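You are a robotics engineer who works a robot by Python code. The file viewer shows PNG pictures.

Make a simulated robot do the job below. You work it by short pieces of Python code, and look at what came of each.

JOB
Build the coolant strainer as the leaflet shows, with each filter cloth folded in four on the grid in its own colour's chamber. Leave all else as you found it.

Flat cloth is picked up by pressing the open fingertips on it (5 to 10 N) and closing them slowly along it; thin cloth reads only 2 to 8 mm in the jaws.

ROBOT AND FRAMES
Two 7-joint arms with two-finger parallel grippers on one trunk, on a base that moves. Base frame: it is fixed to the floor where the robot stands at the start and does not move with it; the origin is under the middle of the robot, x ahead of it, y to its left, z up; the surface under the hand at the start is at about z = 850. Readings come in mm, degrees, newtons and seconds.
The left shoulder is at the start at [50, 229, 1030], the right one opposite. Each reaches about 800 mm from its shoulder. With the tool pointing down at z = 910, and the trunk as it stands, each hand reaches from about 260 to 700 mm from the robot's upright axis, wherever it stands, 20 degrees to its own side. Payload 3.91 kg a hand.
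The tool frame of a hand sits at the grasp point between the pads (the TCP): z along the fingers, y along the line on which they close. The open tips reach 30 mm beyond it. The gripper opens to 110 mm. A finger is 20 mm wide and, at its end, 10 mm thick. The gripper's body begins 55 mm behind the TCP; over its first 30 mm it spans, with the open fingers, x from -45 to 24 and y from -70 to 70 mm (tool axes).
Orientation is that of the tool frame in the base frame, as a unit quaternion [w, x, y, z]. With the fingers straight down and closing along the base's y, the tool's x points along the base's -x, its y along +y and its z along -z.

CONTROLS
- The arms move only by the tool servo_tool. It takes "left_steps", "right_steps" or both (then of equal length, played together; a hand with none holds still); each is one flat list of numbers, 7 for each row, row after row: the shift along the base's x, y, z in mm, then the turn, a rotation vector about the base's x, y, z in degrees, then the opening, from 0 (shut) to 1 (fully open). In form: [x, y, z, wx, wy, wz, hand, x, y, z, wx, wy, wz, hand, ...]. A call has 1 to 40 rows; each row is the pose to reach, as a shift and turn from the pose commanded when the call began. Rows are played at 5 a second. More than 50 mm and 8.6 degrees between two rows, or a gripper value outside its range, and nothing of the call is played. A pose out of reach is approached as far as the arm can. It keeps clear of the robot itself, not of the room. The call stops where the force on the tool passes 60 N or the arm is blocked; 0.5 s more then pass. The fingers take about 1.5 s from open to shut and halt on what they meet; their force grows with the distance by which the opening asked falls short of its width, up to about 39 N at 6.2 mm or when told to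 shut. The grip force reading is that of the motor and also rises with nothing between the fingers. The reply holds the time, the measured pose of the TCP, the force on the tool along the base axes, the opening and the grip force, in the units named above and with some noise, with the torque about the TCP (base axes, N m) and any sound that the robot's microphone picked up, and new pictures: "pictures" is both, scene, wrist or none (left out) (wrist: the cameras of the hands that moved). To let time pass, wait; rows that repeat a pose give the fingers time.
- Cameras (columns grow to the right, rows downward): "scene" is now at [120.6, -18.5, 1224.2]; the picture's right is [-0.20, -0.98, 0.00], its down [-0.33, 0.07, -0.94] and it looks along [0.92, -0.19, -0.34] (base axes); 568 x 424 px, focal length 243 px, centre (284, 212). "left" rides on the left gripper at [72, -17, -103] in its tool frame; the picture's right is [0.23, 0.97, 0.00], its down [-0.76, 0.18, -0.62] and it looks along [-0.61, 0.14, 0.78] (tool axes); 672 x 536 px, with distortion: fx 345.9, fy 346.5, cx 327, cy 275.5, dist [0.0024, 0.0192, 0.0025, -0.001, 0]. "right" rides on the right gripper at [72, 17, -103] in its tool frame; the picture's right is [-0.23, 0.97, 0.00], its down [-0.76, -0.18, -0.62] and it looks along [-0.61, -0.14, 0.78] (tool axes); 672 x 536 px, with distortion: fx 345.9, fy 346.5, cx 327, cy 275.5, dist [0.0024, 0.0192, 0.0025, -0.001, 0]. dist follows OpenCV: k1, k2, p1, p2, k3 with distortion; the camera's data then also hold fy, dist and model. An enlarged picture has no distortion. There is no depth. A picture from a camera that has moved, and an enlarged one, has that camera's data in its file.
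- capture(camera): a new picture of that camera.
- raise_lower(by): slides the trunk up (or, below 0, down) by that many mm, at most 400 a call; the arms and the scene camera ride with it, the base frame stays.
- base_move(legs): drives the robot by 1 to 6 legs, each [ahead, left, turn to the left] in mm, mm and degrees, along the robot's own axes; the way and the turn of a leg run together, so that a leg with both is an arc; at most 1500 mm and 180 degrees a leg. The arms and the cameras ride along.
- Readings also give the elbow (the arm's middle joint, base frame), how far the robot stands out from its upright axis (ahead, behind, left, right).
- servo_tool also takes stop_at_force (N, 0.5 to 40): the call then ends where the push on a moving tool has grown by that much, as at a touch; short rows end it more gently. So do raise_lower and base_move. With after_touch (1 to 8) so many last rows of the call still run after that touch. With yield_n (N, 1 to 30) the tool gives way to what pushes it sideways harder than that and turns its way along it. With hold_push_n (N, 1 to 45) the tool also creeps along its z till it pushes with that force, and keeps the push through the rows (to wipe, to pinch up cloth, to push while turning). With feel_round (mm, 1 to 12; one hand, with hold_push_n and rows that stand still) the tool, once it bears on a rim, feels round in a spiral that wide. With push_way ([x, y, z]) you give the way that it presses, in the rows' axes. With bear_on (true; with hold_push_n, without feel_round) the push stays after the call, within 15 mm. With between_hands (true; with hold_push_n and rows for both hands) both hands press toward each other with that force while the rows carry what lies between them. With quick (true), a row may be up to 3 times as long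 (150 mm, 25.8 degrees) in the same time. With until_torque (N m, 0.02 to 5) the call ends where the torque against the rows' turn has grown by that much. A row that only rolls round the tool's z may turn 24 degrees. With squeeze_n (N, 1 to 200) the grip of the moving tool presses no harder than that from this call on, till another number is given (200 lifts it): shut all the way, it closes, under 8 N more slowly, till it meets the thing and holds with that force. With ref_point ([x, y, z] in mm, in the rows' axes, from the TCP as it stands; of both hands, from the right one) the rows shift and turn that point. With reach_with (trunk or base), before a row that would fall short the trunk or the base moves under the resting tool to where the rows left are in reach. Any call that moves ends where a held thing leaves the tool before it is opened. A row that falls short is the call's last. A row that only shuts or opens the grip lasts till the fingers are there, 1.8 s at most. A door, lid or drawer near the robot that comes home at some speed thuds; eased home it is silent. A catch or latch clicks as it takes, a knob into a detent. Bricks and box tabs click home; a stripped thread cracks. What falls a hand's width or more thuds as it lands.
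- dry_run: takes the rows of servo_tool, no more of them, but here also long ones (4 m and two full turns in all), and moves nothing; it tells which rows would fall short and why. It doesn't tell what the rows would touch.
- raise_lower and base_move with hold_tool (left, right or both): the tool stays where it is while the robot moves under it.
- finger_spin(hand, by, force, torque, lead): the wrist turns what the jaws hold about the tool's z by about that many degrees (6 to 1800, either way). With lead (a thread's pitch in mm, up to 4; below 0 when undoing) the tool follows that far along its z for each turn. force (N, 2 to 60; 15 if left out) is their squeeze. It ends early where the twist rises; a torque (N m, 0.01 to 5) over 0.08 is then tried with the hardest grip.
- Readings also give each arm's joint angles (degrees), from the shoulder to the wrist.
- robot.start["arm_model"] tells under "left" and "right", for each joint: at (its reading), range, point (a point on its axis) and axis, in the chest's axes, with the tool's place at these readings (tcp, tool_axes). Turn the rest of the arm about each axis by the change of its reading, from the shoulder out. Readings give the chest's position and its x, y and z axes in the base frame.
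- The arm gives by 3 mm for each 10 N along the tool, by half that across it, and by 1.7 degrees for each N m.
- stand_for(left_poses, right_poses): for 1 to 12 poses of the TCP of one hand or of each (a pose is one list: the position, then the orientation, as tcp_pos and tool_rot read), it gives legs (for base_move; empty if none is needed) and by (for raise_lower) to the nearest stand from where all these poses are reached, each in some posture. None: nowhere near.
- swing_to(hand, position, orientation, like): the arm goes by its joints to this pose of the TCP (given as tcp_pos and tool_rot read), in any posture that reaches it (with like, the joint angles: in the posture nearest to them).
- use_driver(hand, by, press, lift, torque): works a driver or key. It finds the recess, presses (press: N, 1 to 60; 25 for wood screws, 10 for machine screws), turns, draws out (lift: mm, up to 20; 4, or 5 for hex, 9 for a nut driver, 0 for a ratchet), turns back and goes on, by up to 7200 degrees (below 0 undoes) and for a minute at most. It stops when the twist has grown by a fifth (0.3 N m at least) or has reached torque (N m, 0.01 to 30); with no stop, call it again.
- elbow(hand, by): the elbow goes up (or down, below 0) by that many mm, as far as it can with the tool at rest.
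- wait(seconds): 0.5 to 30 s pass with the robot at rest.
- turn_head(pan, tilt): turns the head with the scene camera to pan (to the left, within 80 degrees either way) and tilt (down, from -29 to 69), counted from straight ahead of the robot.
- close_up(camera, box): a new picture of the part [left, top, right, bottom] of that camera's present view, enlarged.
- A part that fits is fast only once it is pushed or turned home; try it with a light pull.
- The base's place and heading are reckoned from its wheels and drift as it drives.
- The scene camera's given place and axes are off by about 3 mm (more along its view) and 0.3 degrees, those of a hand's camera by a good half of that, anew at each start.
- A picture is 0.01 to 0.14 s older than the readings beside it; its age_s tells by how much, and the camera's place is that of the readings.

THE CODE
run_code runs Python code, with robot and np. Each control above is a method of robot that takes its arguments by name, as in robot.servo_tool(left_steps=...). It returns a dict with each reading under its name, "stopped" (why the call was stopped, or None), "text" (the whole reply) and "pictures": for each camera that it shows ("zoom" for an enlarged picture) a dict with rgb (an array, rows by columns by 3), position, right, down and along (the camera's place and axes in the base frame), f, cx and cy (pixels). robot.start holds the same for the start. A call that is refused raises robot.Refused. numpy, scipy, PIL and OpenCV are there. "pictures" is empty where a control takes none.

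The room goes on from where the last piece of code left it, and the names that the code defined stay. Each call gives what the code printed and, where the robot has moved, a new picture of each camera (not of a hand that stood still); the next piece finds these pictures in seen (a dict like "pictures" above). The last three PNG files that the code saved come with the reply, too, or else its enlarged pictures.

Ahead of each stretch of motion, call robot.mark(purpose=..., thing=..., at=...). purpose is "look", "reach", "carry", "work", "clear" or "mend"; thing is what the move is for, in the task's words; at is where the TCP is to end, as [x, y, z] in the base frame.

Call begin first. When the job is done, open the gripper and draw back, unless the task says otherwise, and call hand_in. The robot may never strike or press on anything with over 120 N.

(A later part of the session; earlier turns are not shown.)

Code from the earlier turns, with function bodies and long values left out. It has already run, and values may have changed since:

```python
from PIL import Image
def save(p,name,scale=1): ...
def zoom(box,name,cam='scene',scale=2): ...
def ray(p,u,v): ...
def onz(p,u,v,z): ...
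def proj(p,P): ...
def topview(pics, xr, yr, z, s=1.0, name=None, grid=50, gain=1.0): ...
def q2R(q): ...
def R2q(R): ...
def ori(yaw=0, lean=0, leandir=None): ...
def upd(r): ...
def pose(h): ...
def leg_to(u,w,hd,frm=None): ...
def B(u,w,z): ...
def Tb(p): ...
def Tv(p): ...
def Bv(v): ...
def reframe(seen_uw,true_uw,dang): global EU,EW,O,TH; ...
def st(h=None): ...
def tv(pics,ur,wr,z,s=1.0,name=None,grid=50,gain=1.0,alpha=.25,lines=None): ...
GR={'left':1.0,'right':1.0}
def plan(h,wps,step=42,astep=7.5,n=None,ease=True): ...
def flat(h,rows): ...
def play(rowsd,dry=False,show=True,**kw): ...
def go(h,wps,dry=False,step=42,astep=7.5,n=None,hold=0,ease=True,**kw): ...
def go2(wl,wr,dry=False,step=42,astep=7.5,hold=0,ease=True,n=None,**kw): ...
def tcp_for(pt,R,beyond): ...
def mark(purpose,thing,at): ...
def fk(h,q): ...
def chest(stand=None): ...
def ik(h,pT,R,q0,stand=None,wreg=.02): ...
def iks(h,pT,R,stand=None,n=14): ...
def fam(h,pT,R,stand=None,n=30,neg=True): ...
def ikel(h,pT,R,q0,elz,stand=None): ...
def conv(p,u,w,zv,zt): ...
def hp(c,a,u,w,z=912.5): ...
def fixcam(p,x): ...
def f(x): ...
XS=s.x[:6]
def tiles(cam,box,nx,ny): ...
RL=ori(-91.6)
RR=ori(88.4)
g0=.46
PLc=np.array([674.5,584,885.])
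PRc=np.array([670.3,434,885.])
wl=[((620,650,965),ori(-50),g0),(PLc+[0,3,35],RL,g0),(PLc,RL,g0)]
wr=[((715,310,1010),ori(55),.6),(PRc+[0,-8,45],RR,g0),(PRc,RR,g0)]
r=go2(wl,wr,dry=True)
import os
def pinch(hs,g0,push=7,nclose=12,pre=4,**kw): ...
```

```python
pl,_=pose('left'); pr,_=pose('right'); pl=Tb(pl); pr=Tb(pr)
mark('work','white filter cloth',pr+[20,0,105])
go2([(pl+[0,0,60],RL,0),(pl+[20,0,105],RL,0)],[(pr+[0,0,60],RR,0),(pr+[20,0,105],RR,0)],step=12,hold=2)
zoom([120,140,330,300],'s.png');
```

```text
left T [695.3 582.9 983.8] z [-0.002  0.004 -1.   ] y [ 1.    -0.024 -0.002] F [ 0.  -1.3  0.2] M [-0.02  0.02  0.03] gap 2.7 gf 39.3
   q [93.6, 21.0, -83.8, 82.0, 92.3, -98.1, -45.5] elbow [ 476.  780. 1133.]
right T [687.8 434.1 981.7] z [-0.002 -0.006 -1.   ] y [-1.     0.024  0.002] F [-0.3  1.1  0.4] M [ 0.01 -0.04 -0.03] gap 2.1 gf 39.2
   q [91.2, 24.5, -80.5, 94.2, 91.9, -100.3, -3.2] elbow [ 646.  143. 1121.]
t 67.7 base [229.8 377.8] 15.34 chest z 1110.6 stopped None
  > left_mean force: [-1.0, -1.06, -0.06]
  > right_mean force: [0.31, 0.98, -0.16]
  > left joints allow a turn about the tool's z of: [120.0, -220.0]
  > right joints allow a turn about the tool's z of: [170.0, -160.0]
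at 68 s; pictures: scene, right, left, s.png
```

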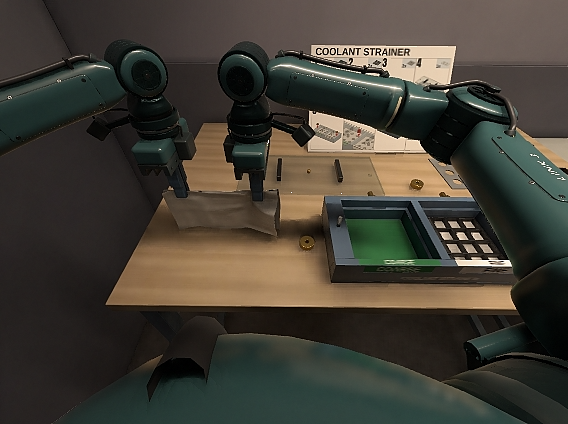

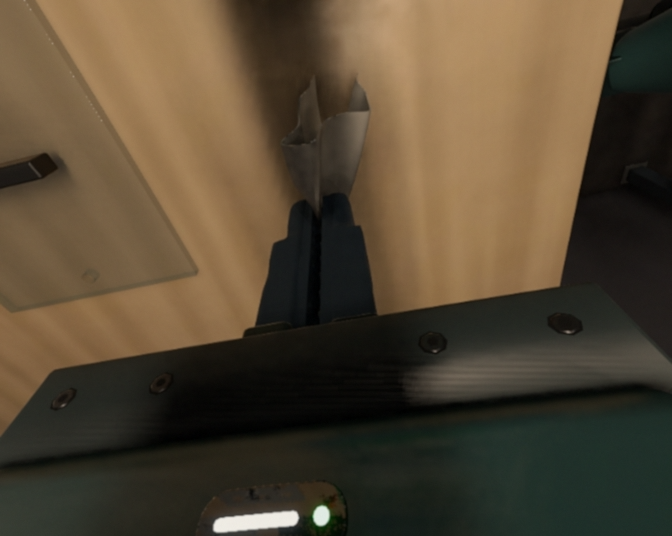

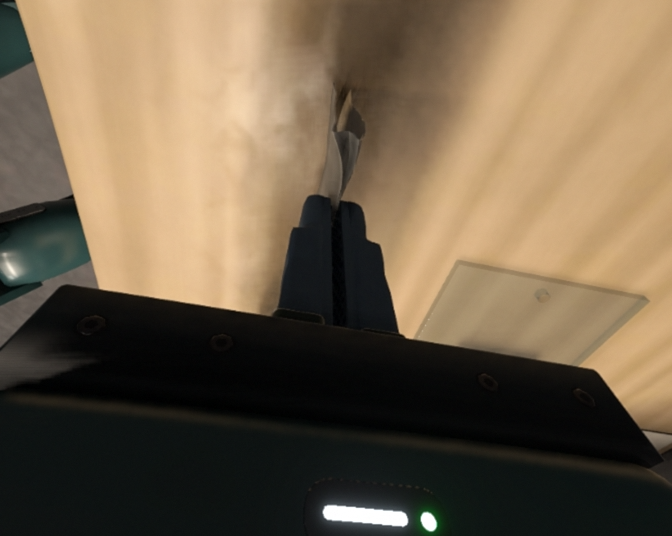

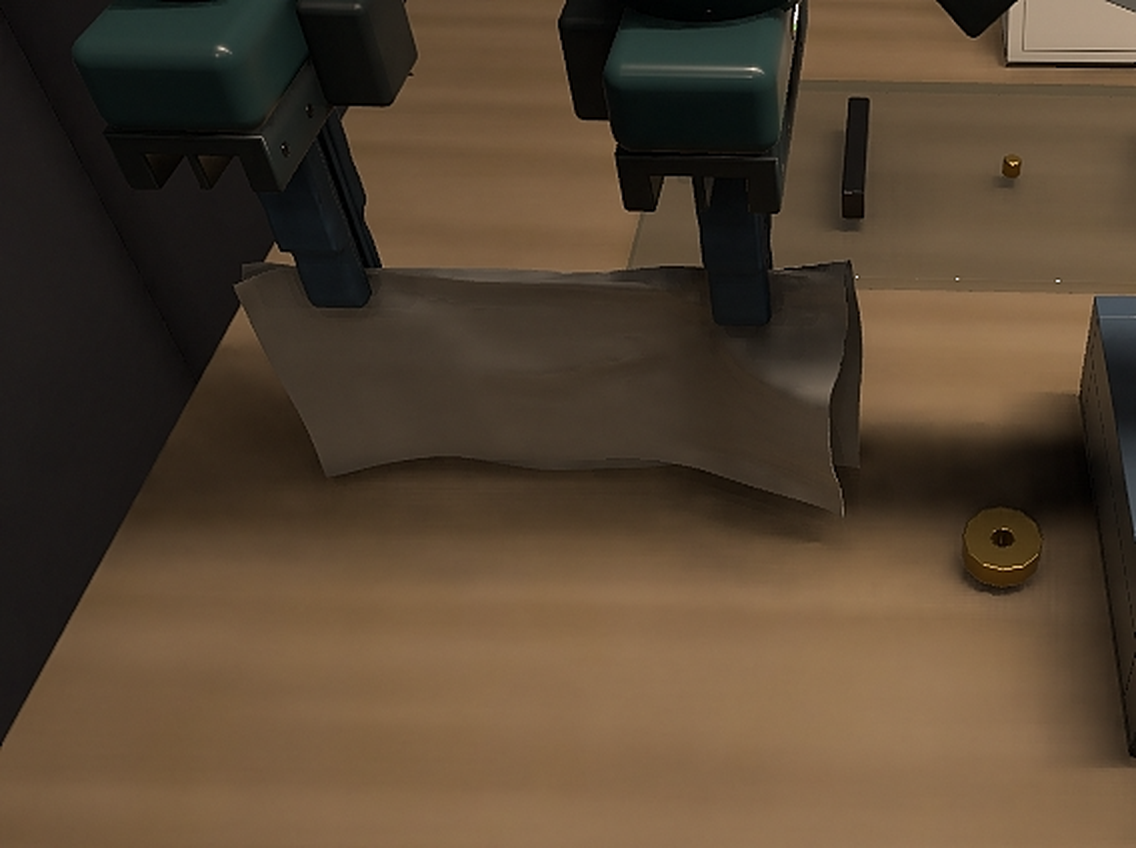

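```python
def drape(u_w,dirdeg,yaw,L,zs,zend,lean,extra=12,g=0,k=6):
    """tips start above u_w; travel along dirdeg; returns waypoints"""
    d=np.array([np.cos(np.radians(dirdeg)),np.sin(np.radians(dirdeg))]); out=[]
    for t in np.linspace(0,1,k+1)[1:]:
        a=t*np.pi/2
        hx=(L+extra)*(.5*t+.5*np.sin(a)); hz=zend+(zs-zend)*(.5*(1-t)+.5*np.cos(a))
        R=ori(yaw,lean*t,dirdeg+180)
        out.append((tcp_for([u_w[0]+d[0]*hx,u_w[1]+d[1]*hx,hz],R,30),R,g))
    return out
sl=np.array([750.,581.5]); sr=np.array([745.8,432.8])
wl=[([sl[0],sl[1],983],RL,0),([sl[0]-2,sl[1],975],RL,0)]+drape(sl,178.4,-91.6,95,943,861,42)
wr=[([sr[0],sr[1],983],RR,0),([sr[0]-2,sr[1],975],RR,0)]+drape(sr,178.4,88.4,95,943,861,42)
r=go2(wl,wr,step=12,astep=4,dry=True)
if 'every row' in r['text']:
    mark('work','white filter cloth',wr[-1][0])
    go2(wl,wr,step=12,astep=4,hold=1)
    zoom([120,160,330,310],'s.png')
```

```text
DRY every row is in reach
left T [620.8 584.5 882.3] z [ 0.668 -0.02  -0.744] y [ 0.743 -0.03   0.669] F [ 0.2 -1.   0.5] M [-0.01  0.07 -0.05] gap 2.7 gf 38.6
   q [76.3, 43.4, -95.9, 129.7, 31.3, -73.1, -11.6] elbow [ 384.  866. 1056.]
right T [618.7 436.  883.9] z [ 0.669 -0.019 -0.743] y [-0.742  0.025 -0.67 ] F [0.1 1.  0.4] M [0.03 0.02 0.02] gap 2.1 gf 39.1
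   q [86.4, 15.8, -105.6, 123.8, 44.2, -104.1, 36.3] elbow [ 646.  191. 1088.]
t 72.9 base [229.8 377.8] 15.34 chest z 1114.4 stopped None
  > left joints allow a turn about the tool's z of: [210.0, -260.0]
  > right joints allow a turn about the tool's z of: [150.0, -240.0]
at 73 s; pictures: scene, right, left, s.png
```

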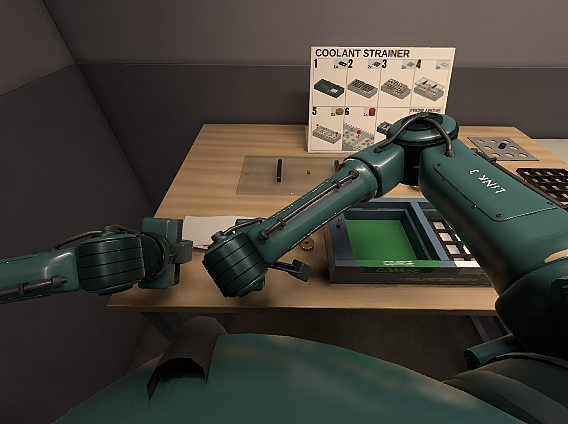

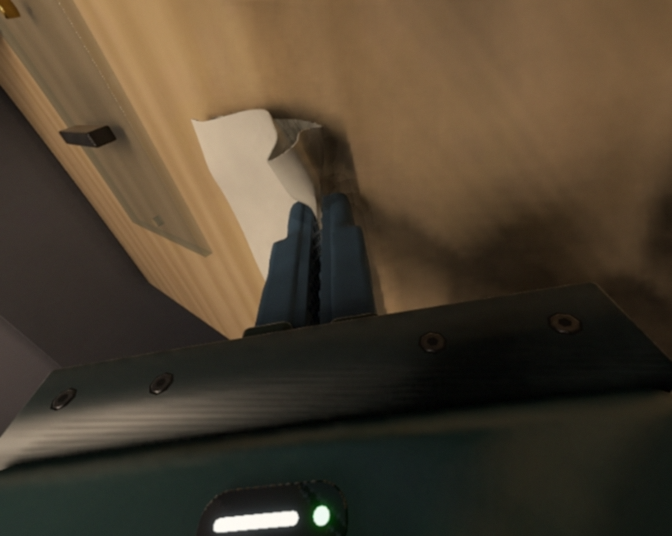

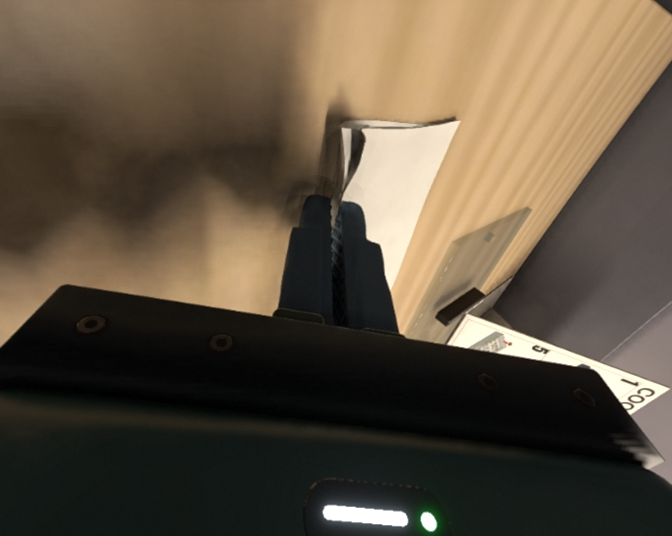

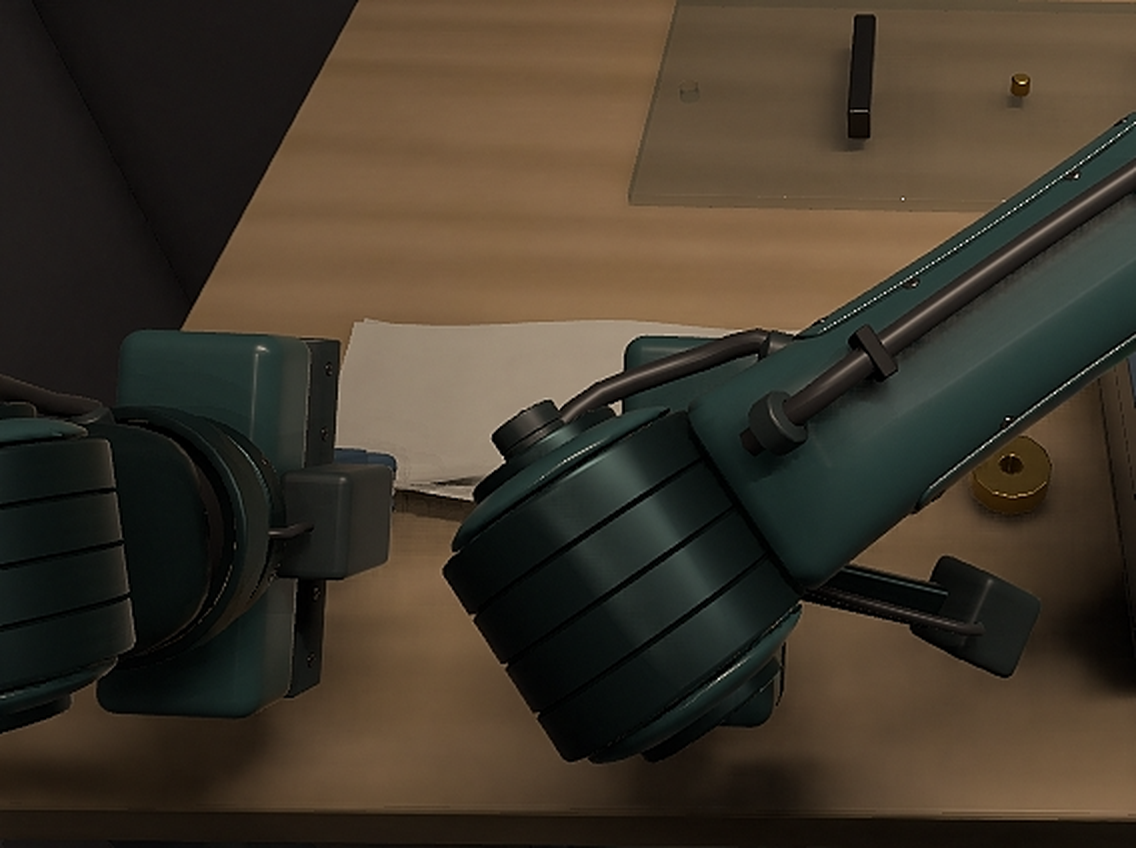

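```python
pl,Rl=pose('left'); pr,Rr=pose('right'); pl=Tb(pl); pr=Tb(pr)
mark('clear','white filter cloth',pr+[-35,0,20])
go2([(pl+[0,0,3],Rl,.13)],[(pr+[0,0,3],Rr,.13)],n=2,show=False)
go2([(pl+[-32,0,12],Rl,.13)],[(pr+[-32,0,12],Rr,.13)],step=10,show=False)
wl=[(pl+[-45,15,55],ori(-85,30,0),.2),((540,700,1000),ori(-40),.3)]
wr=[(pr+[-35,0,50],ori(80,30,0),.2),((640,470,965),ori(35,10,0),.45),((680,505,960),ori(0),.5)]
r=go2(wl,wr,dry=True)
if 'every row' in r['text']:
    mark('reach','white filter cloth',(680,505,960))
    go2(wl,wr,hold=1)
    zoom([140,180,310,300],'s.png')
    TR=tiles('right',[0,0,672,340],2,1)
    tv(TR,(590,800),(370,650),853,3.5,'t.png',grid=20)
```

```text
DRY every row is in reach
left T [ 540.8  700.  1000.2] z [-0.002 -0.002 -1.   ] y [ 0.641  0.768 -0.003] F [ 0.2 -0.3  0.6] M [-0.   -0.02  0.01] gap 32.5 gf 0.1
   q [92.6, 56.6, -77.9, 118.3, 98.3, -101.8, 7.7] elbow [ 329.  904. 1129.]
right T [680.4 504.  962.1] z [ 0.001  0.004 -1.   ] y [0.002 1.    0.004] F [ 0.5  0.5 -0.7] M [0. 0. 0.] gap 53.8 gf 0.0
   q [89.6, 12.5, -82.7, 84.2, 88.8, -97.0, 87.0] elbow [ 644.  207. 1115.]
t 78.9 base [229.8 377.8] 15.34 chest z 1114.0 stopped None
  > left joints allow a turn about the tool's z of: [180.0, -160.0]
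  > right joints allow a turn about the tool's z of: [80.0, -250.0]
at 79 s; pictures: scene, right, left, s.png, t.png
```

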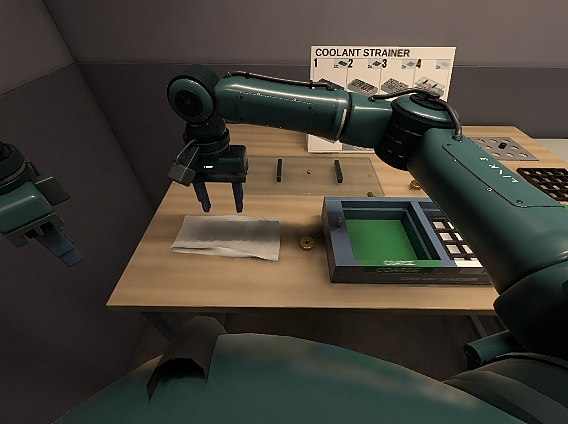

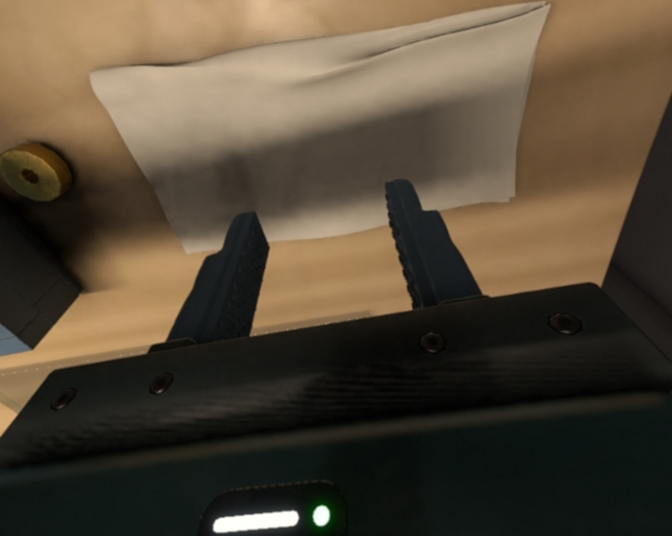

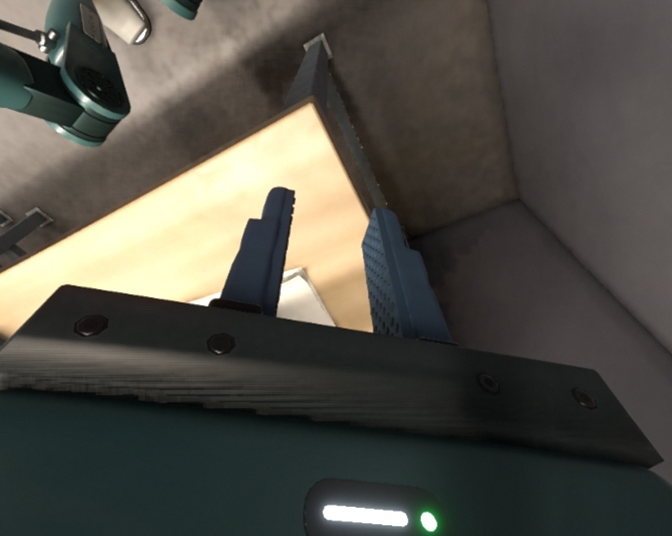

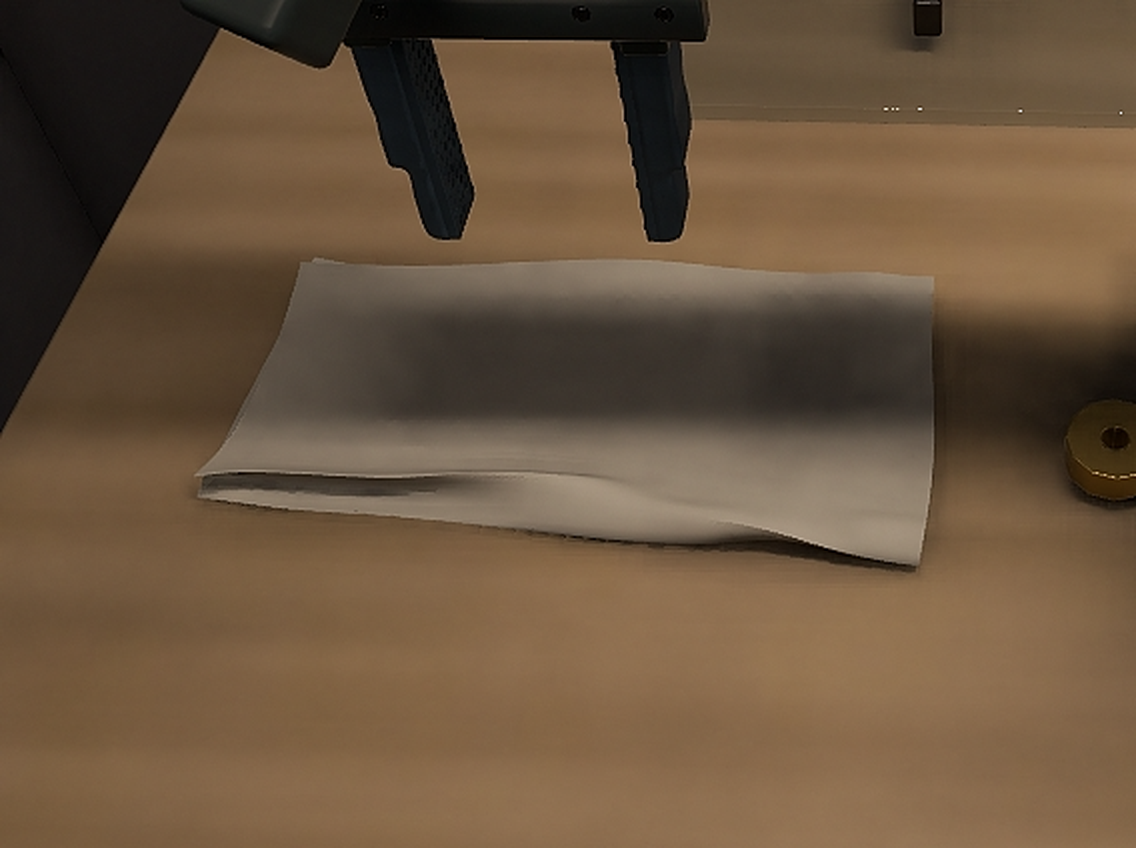

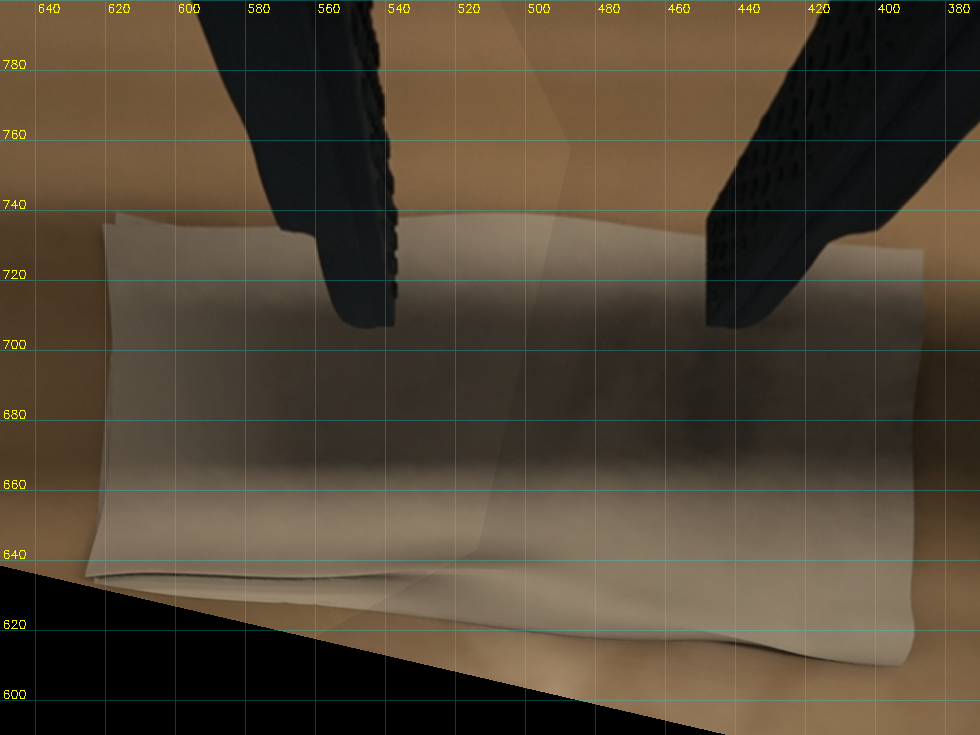

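```python
R2=ori(-1.2); g0=.42
P2=np.array([679,504.3,886.5])
go('right',[(P2,R2,g0)],step=22,hold=1,show=False)
mark('work','white filter cloth',P2+[0,0,-4])
pinch(['right'],g0,push=8)
zoom([160,190,300,290],'s.png');
```

```text
right T [677.9 504.2 881.8] z [ 0.004  0.003 -1.   ] y [0.02  1.    0.003] F [-0.4  0.1 10.1] M [-0.01  0.06 -0.03] gap 7.4 gf 21.1
   q [83.1, 12.6, -88.6, 83.9, 83.2, -89.0, 87.8] elbow [ 641.  207. 1077.]
t 91.6 base [229.8 377.8] 15.34 chest z 1115.5 stopped None
  > left_mean force: [-0.03, 0.01, 0.04]
  > right_mean force: [-0.16, 0.07, 7.77]
  > right joints allow a turn about the tool's z of: [80.0, -260.0]
at 92 s; pictures: scene, right, s.png
```

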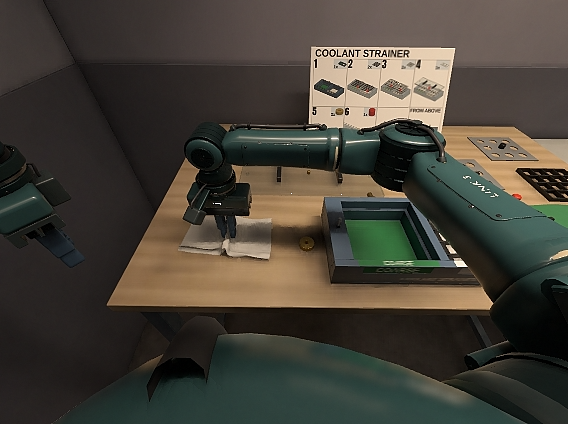

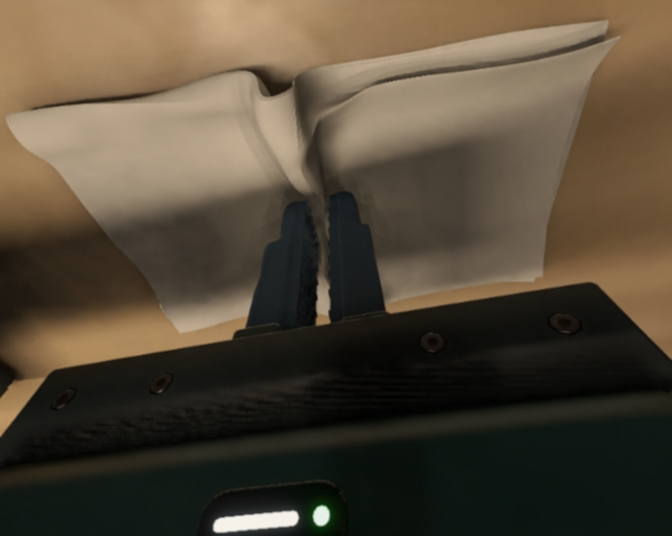

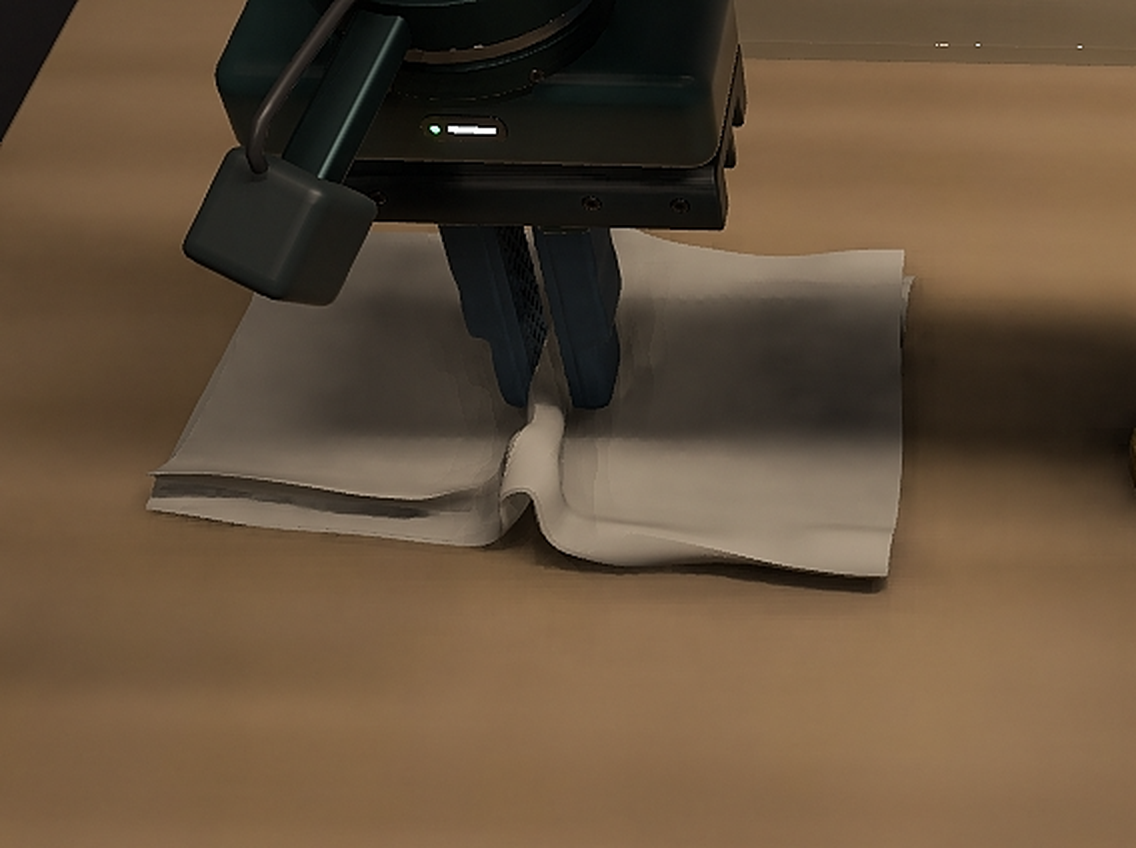

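```python
pr,Rr=pose('right'); pr=Tb(pr)
mark('work','white filter cloth',pr+[0,0,115])
rows=[(pr+[0,0,1.5],Rr,0),(pr+[0,0,2.5],Rr,0)]+plan('right',[(pr+[0,0,115],Rr,0)],step=11)
play({'right':rows+[rows[-1]]*2})
zoom([150,150,310,290],'s.png');
```

```text
right T [679.9 504.3 992.5] z [ 0.002  0.    -1.   ] y [0.024 1.    0.   ] F [ 0.4 -1.1  0. ] M [-0.    0.01  0.01] gap 4.5 gf 8.3
   q [92.2, 11.7, -80.6, 83.0, 90.9, -100.0, 88.1] elbow [ 644.  211. 1134.]
t 94.9 base [229.8 377.8] 15.34 chest z 1115.5 stopped None
  > left_mean force: [0.16, -0.39, 0.02]
  > right_mean force: [-0.24, -0.21, -0.1]
  > right joints allow a turn about the tool's z of: [80.0, -260.0]
at 95 s; pictures: scene, right, s.png
```

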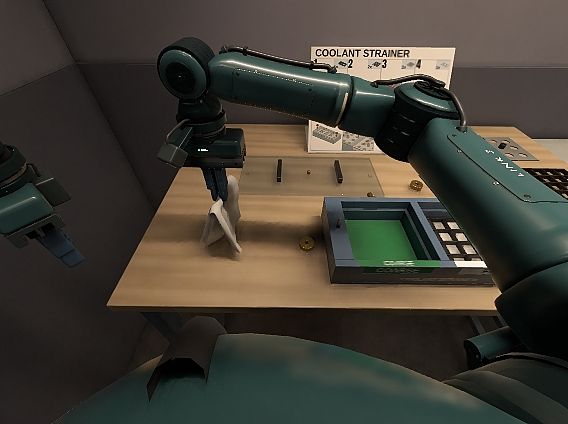

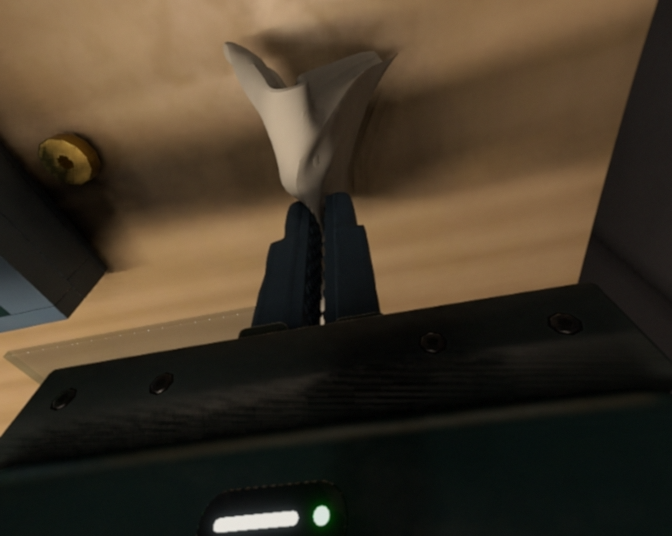

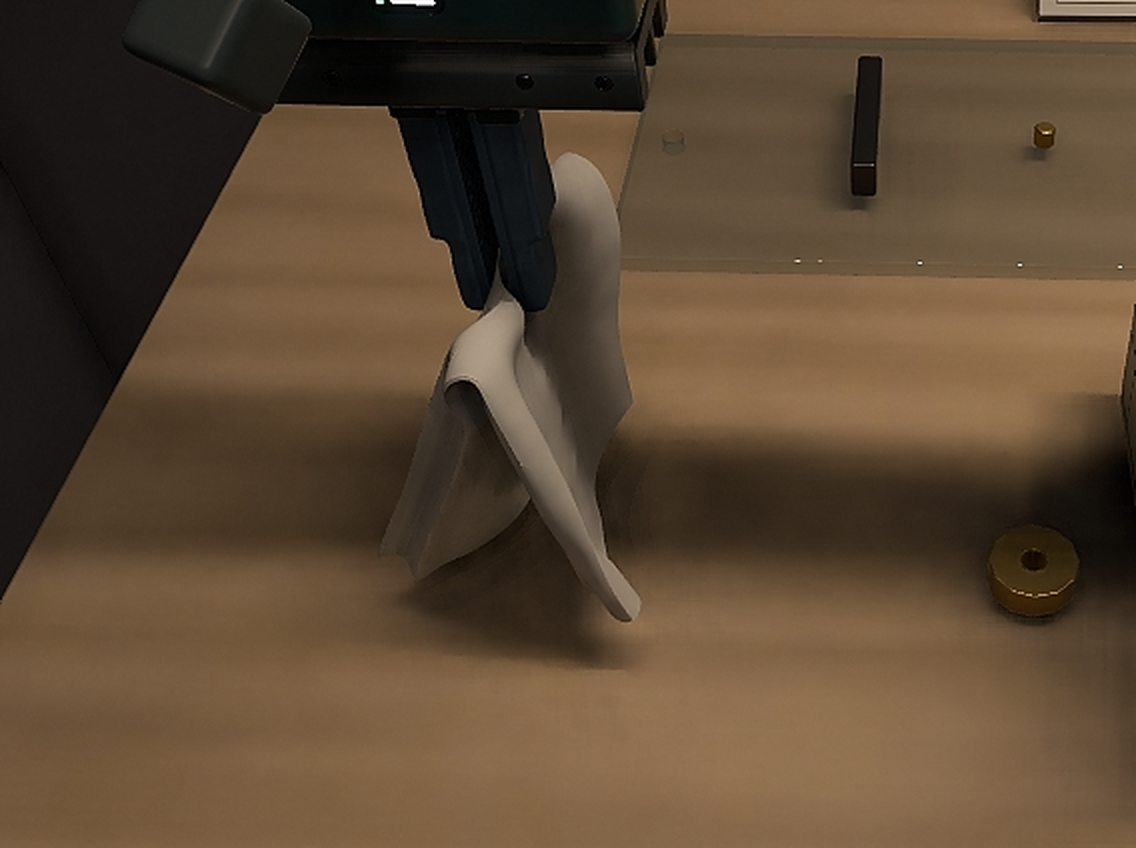

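```python
def tw(tip,R,g=0): return (tcp_for(tip,R,30),R,g)
w=[tw((672,480,1035),ori(8)),tw((635,290,1058),ori(45)),tw((565,95,1050),ori(80)),tw((520,22,1025),ori(90)),tw((515,14,1000),ori(90))]
w2=[tw((574,14,975),ori(90)),tw((630,14,935),ori(90,10,180)),tw((675,14,905),ori(90,22,180)),tw((695,14,896),ori(90,30,180))]
r=go('right',w+w2,step=36,dry=True)
if 'every row' in r['text']:
    mark('carry','white filter cloth',w[-1][0])
    go('right',w,step=28,astep=6,hold=3)
    zoom([400,130,568,320],'s.png')
```

```text
DRY right hand would fall short: row 14, 15, 16, 17, 18, 19, 20, 21 (row 14: joint 6 at its end (1 is at the shoulder); short by 17.0 mm and 3.0 degrees; another posture of the arm reaches the last pose; with reach_with the robot looks for a place from which the rows are in reach)
at 96 s; pictures: scene
```

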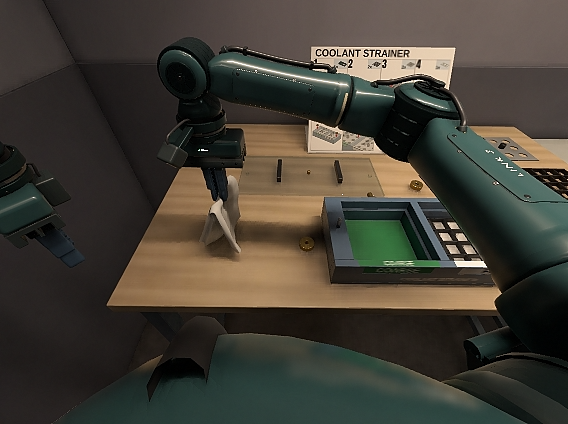

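```python
w=[tw((715,440,1020),ori(-1)),tw((745,290,1035),ori(0)),tw((675,190,1025),ori(0)),tw((650,152,1003),ori(0))]
w2=[tw((650,90,975),ori(0)),tw((650,34,935),ori(0,8,90)),tw((650,-11,905),ori(0,17,90)),tw((650,-31,896),ori(0,22,90))]
r=go('right',w+w2,step=36,dry=True)
if 'every row' in r['text']:
    mark('carry','white filter cloth',w[-1][0])
    go('right',w,step=25,astep=6,hold=3)
    zoom([330,140,510,290],'s.png')
```

```text
DRY every row is in reach
right T [ 648.2  153.1 1032.4] z [-0.001 -0.004 -1.   ] y [-0.006  1.    -0.004] F [ 0.3 -0.3 -0.1] M [-0.04 -0.03 -0.04] gap 4.5 gf 9.4
   q [102.9, 76.6, -81.8, 121.4, 103.8, -106.3, 62.1] elbow [ 503.  -90. 1134.]
t 100.4 base [229.8 377.8] 15.34 chest z 1112.7 stopped None
  > left_mean force: [0.04, 0.25, 0.05]
  > right_mean force: [0.0, 0.32, -0.24]
  > right joints allow a turn about the tool's z of: [110.0, -230.0]
at 101 s; pictures: scene, right, s.png
```

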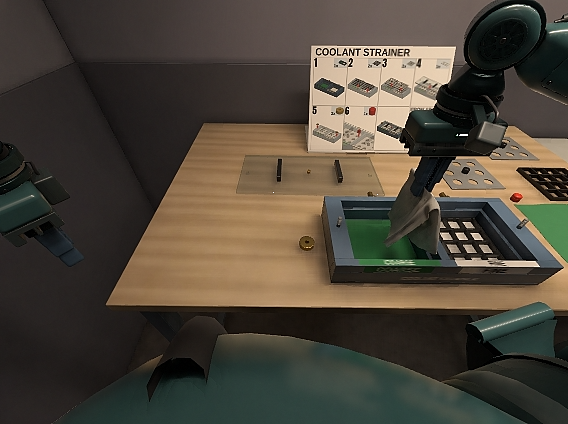

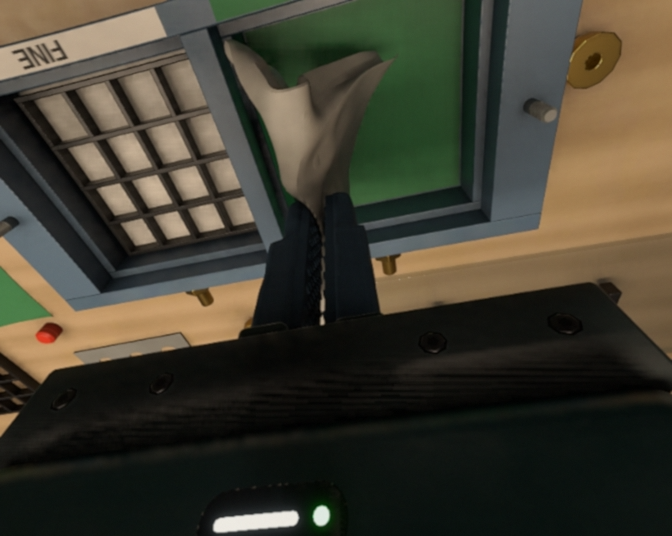

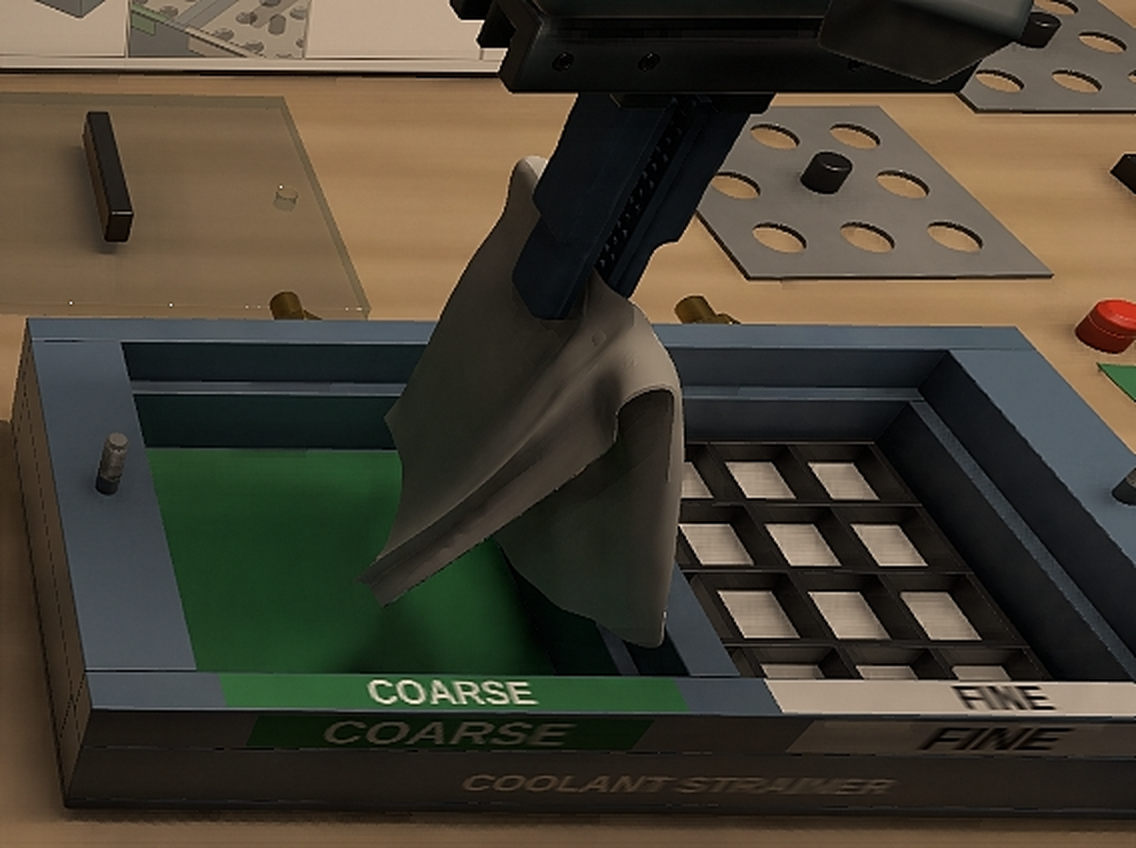

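```python
def tri(*obs):
    A=np.zeros((3,3)); b=np.zeros(3); rs=[]
    for p,u,v in obs:
        o,d=ray(p,u,v); M=np.eye(3)-np.outer(d,d); A+=M; b+=M@o; rs.append((o,M))
    x=np.linalg.solve(A,b); return Tb(x).round(1), round(max(np.linalg.norm(M@(x-o)) for o,M in rs),1)
zs=fixcam(robot.close_up(camera='scene',box=[330,140,510,290])['pictures']['zoom'],XS); pr_=seen['right']
print(zs['rgb'].shape)
print('lead',tri((zs,325,322),(pr_,226,43)))
print('trail',tri((zs,191.5,302),(pr_,395,54)))
print('ridge near',tri((zs,325,196),(pr_,290,88)))
for z in (990,1000,1010): print('far top',Tb(onz(zs,265,79,z)).round())
for z in (895,905,915): print('far bottom',Tb(onz(zs,193,208,z)).round())
tv([pr_],(550,780),(-100,320),912.5,2.5,'h2.png',grid=20,gain=1.3);
```

```text
(424, 568, 3)
lead (array([582. , 115.3, 916.6]), np.float64(2.5))
trail (array([602.6, 197.7, 914.8]), np.float64(3.9))
ridge near (array([ 594.5,  154.5, 1014. ]), np.float64(1.1))
far top [740. 124. 990.]
far top [ 725.  134. 1000.]
far top [ 710.  143. 1010.]
far bottom [705. 157. 895.]
far bottom [695. 163. 905.]
far bottom [685. 169. 915.]
at 101 s; pictures: h2.png
```

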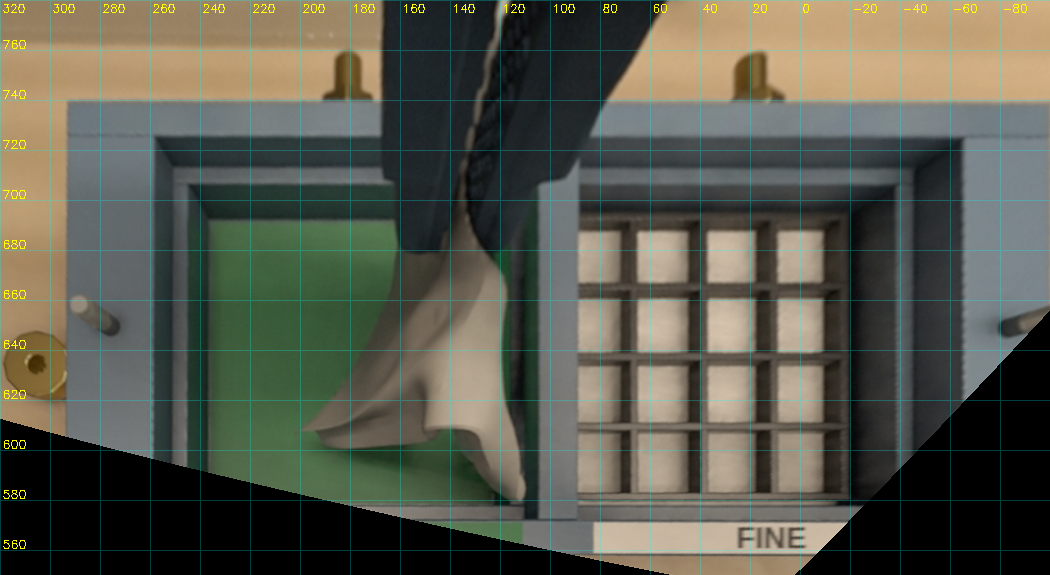

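```python
Uc=653.5
w2=[tw((Uc,147,985),ori(0)),tw((Uc,90,968),ori(0)),tw((Uc,34,933),ori(0,8,90)),tw((Uc,-11,905),ori(0,17,90)),tw((Uc,-31,895),ori(0,22,90))]
mark('carry','white filter cloth',w2[-1][0])
go('right',w2,step=9,astep=3,hold=2)
zoom([410,170,530,275],'s.png');
```

```text
right T [654.2 -42.2 923.2] z [-0.001  0.374 -0.927] y [0.004 0.927 0.374] F [ 0.3 -0.2 -0.9] M [ 0.01 -0.03  0.03] gap 3.7 gf 6.3
   q [94.4, 105.6, -95.3, 98.5, 110.6, -86.0, 7.7] elbow [ 355. -138. 1104.]
t 106.6 base [229.8 377.8] 15.34 chest z 1111.9 stopped None
  > left_mean force: [0.1, 0.04, -0.29]
  > right_mean force: [-0.4, 0.2, 0.29]
  > right joints allow a turn about the tool's z of: [160.0, -180.0]
at 107 s; pictures: scene, right, s.png
```

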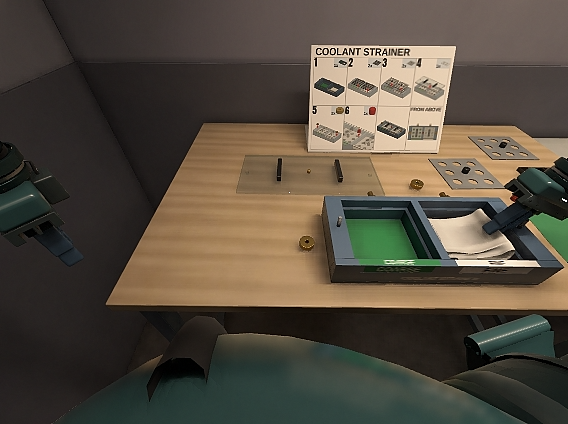

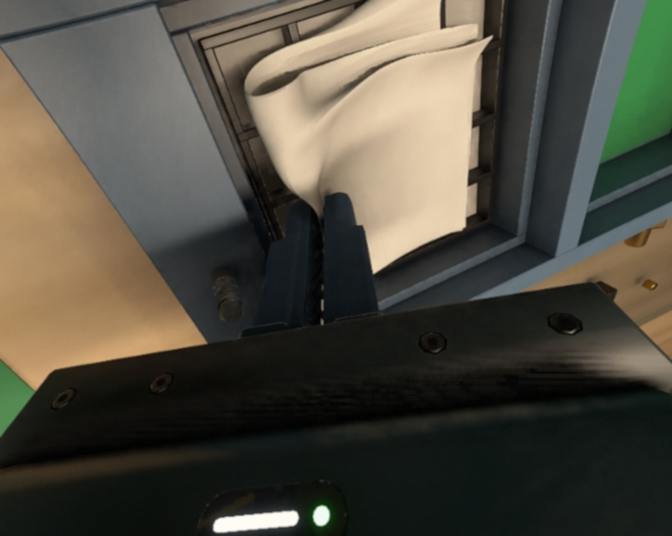

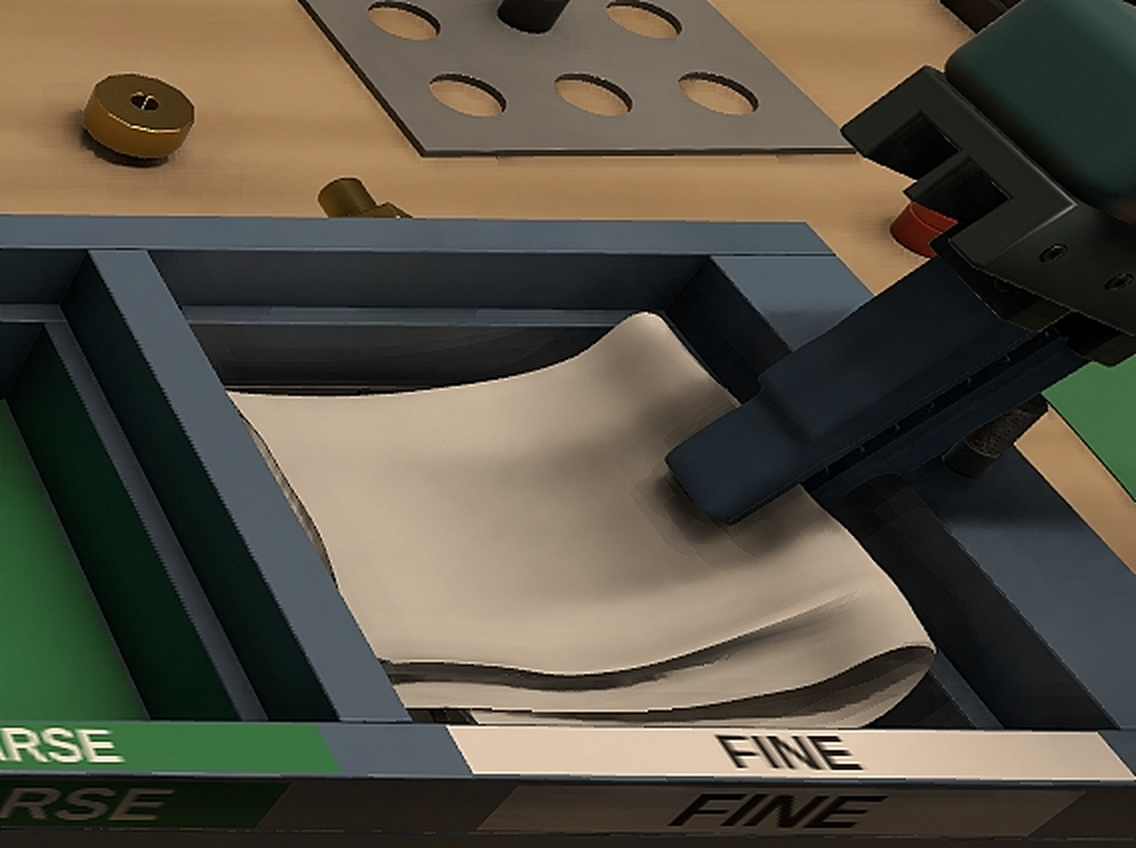

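```python
Re=ori(0,22,90)
mark('clear','white filter cloth',(650,-60,1000))
go('right',[tw((Uc,-30,890),Re,0)],n=1,show=False)
go('right',[(None,None,.12)],n=1,hold=1,show=False)
go('right',[tw((Uc,-40,918),Re,.12),tw((Uc,-48,955),ori(0,14,90),.15),tw((660,-50,1000),ori(0),.2)],step=14,hold=1)
zoom([410,170,530,275],'s.png')
tv(tiles('right',[150,0,672,300],2,1),(560,750),(-80,110),875,5,'t.png',grid=20);
```

```text
right T [ 659.9  -52.3 1029.9] z [ 0.004 -0.001 -1.   ] y [ 0.002  1.    -0.001] F [ 1.1 -0.5  0.5] M [0.01 0.   0.02] gap 22.3 gf 0.1
   q [95.5, 98.8, -74.6, 103.5, 94.1, -110.2, 20.9] elbow [ 391. -135. 1115.]
t 110.7 base [229.8 377.8] 15.34 chest z 1111.9 stopped None
  > right joints allow a turn about the tool's z of: [150.0, -190.0]
at 111 s; pictures: scene, right, s.png, t.png
```

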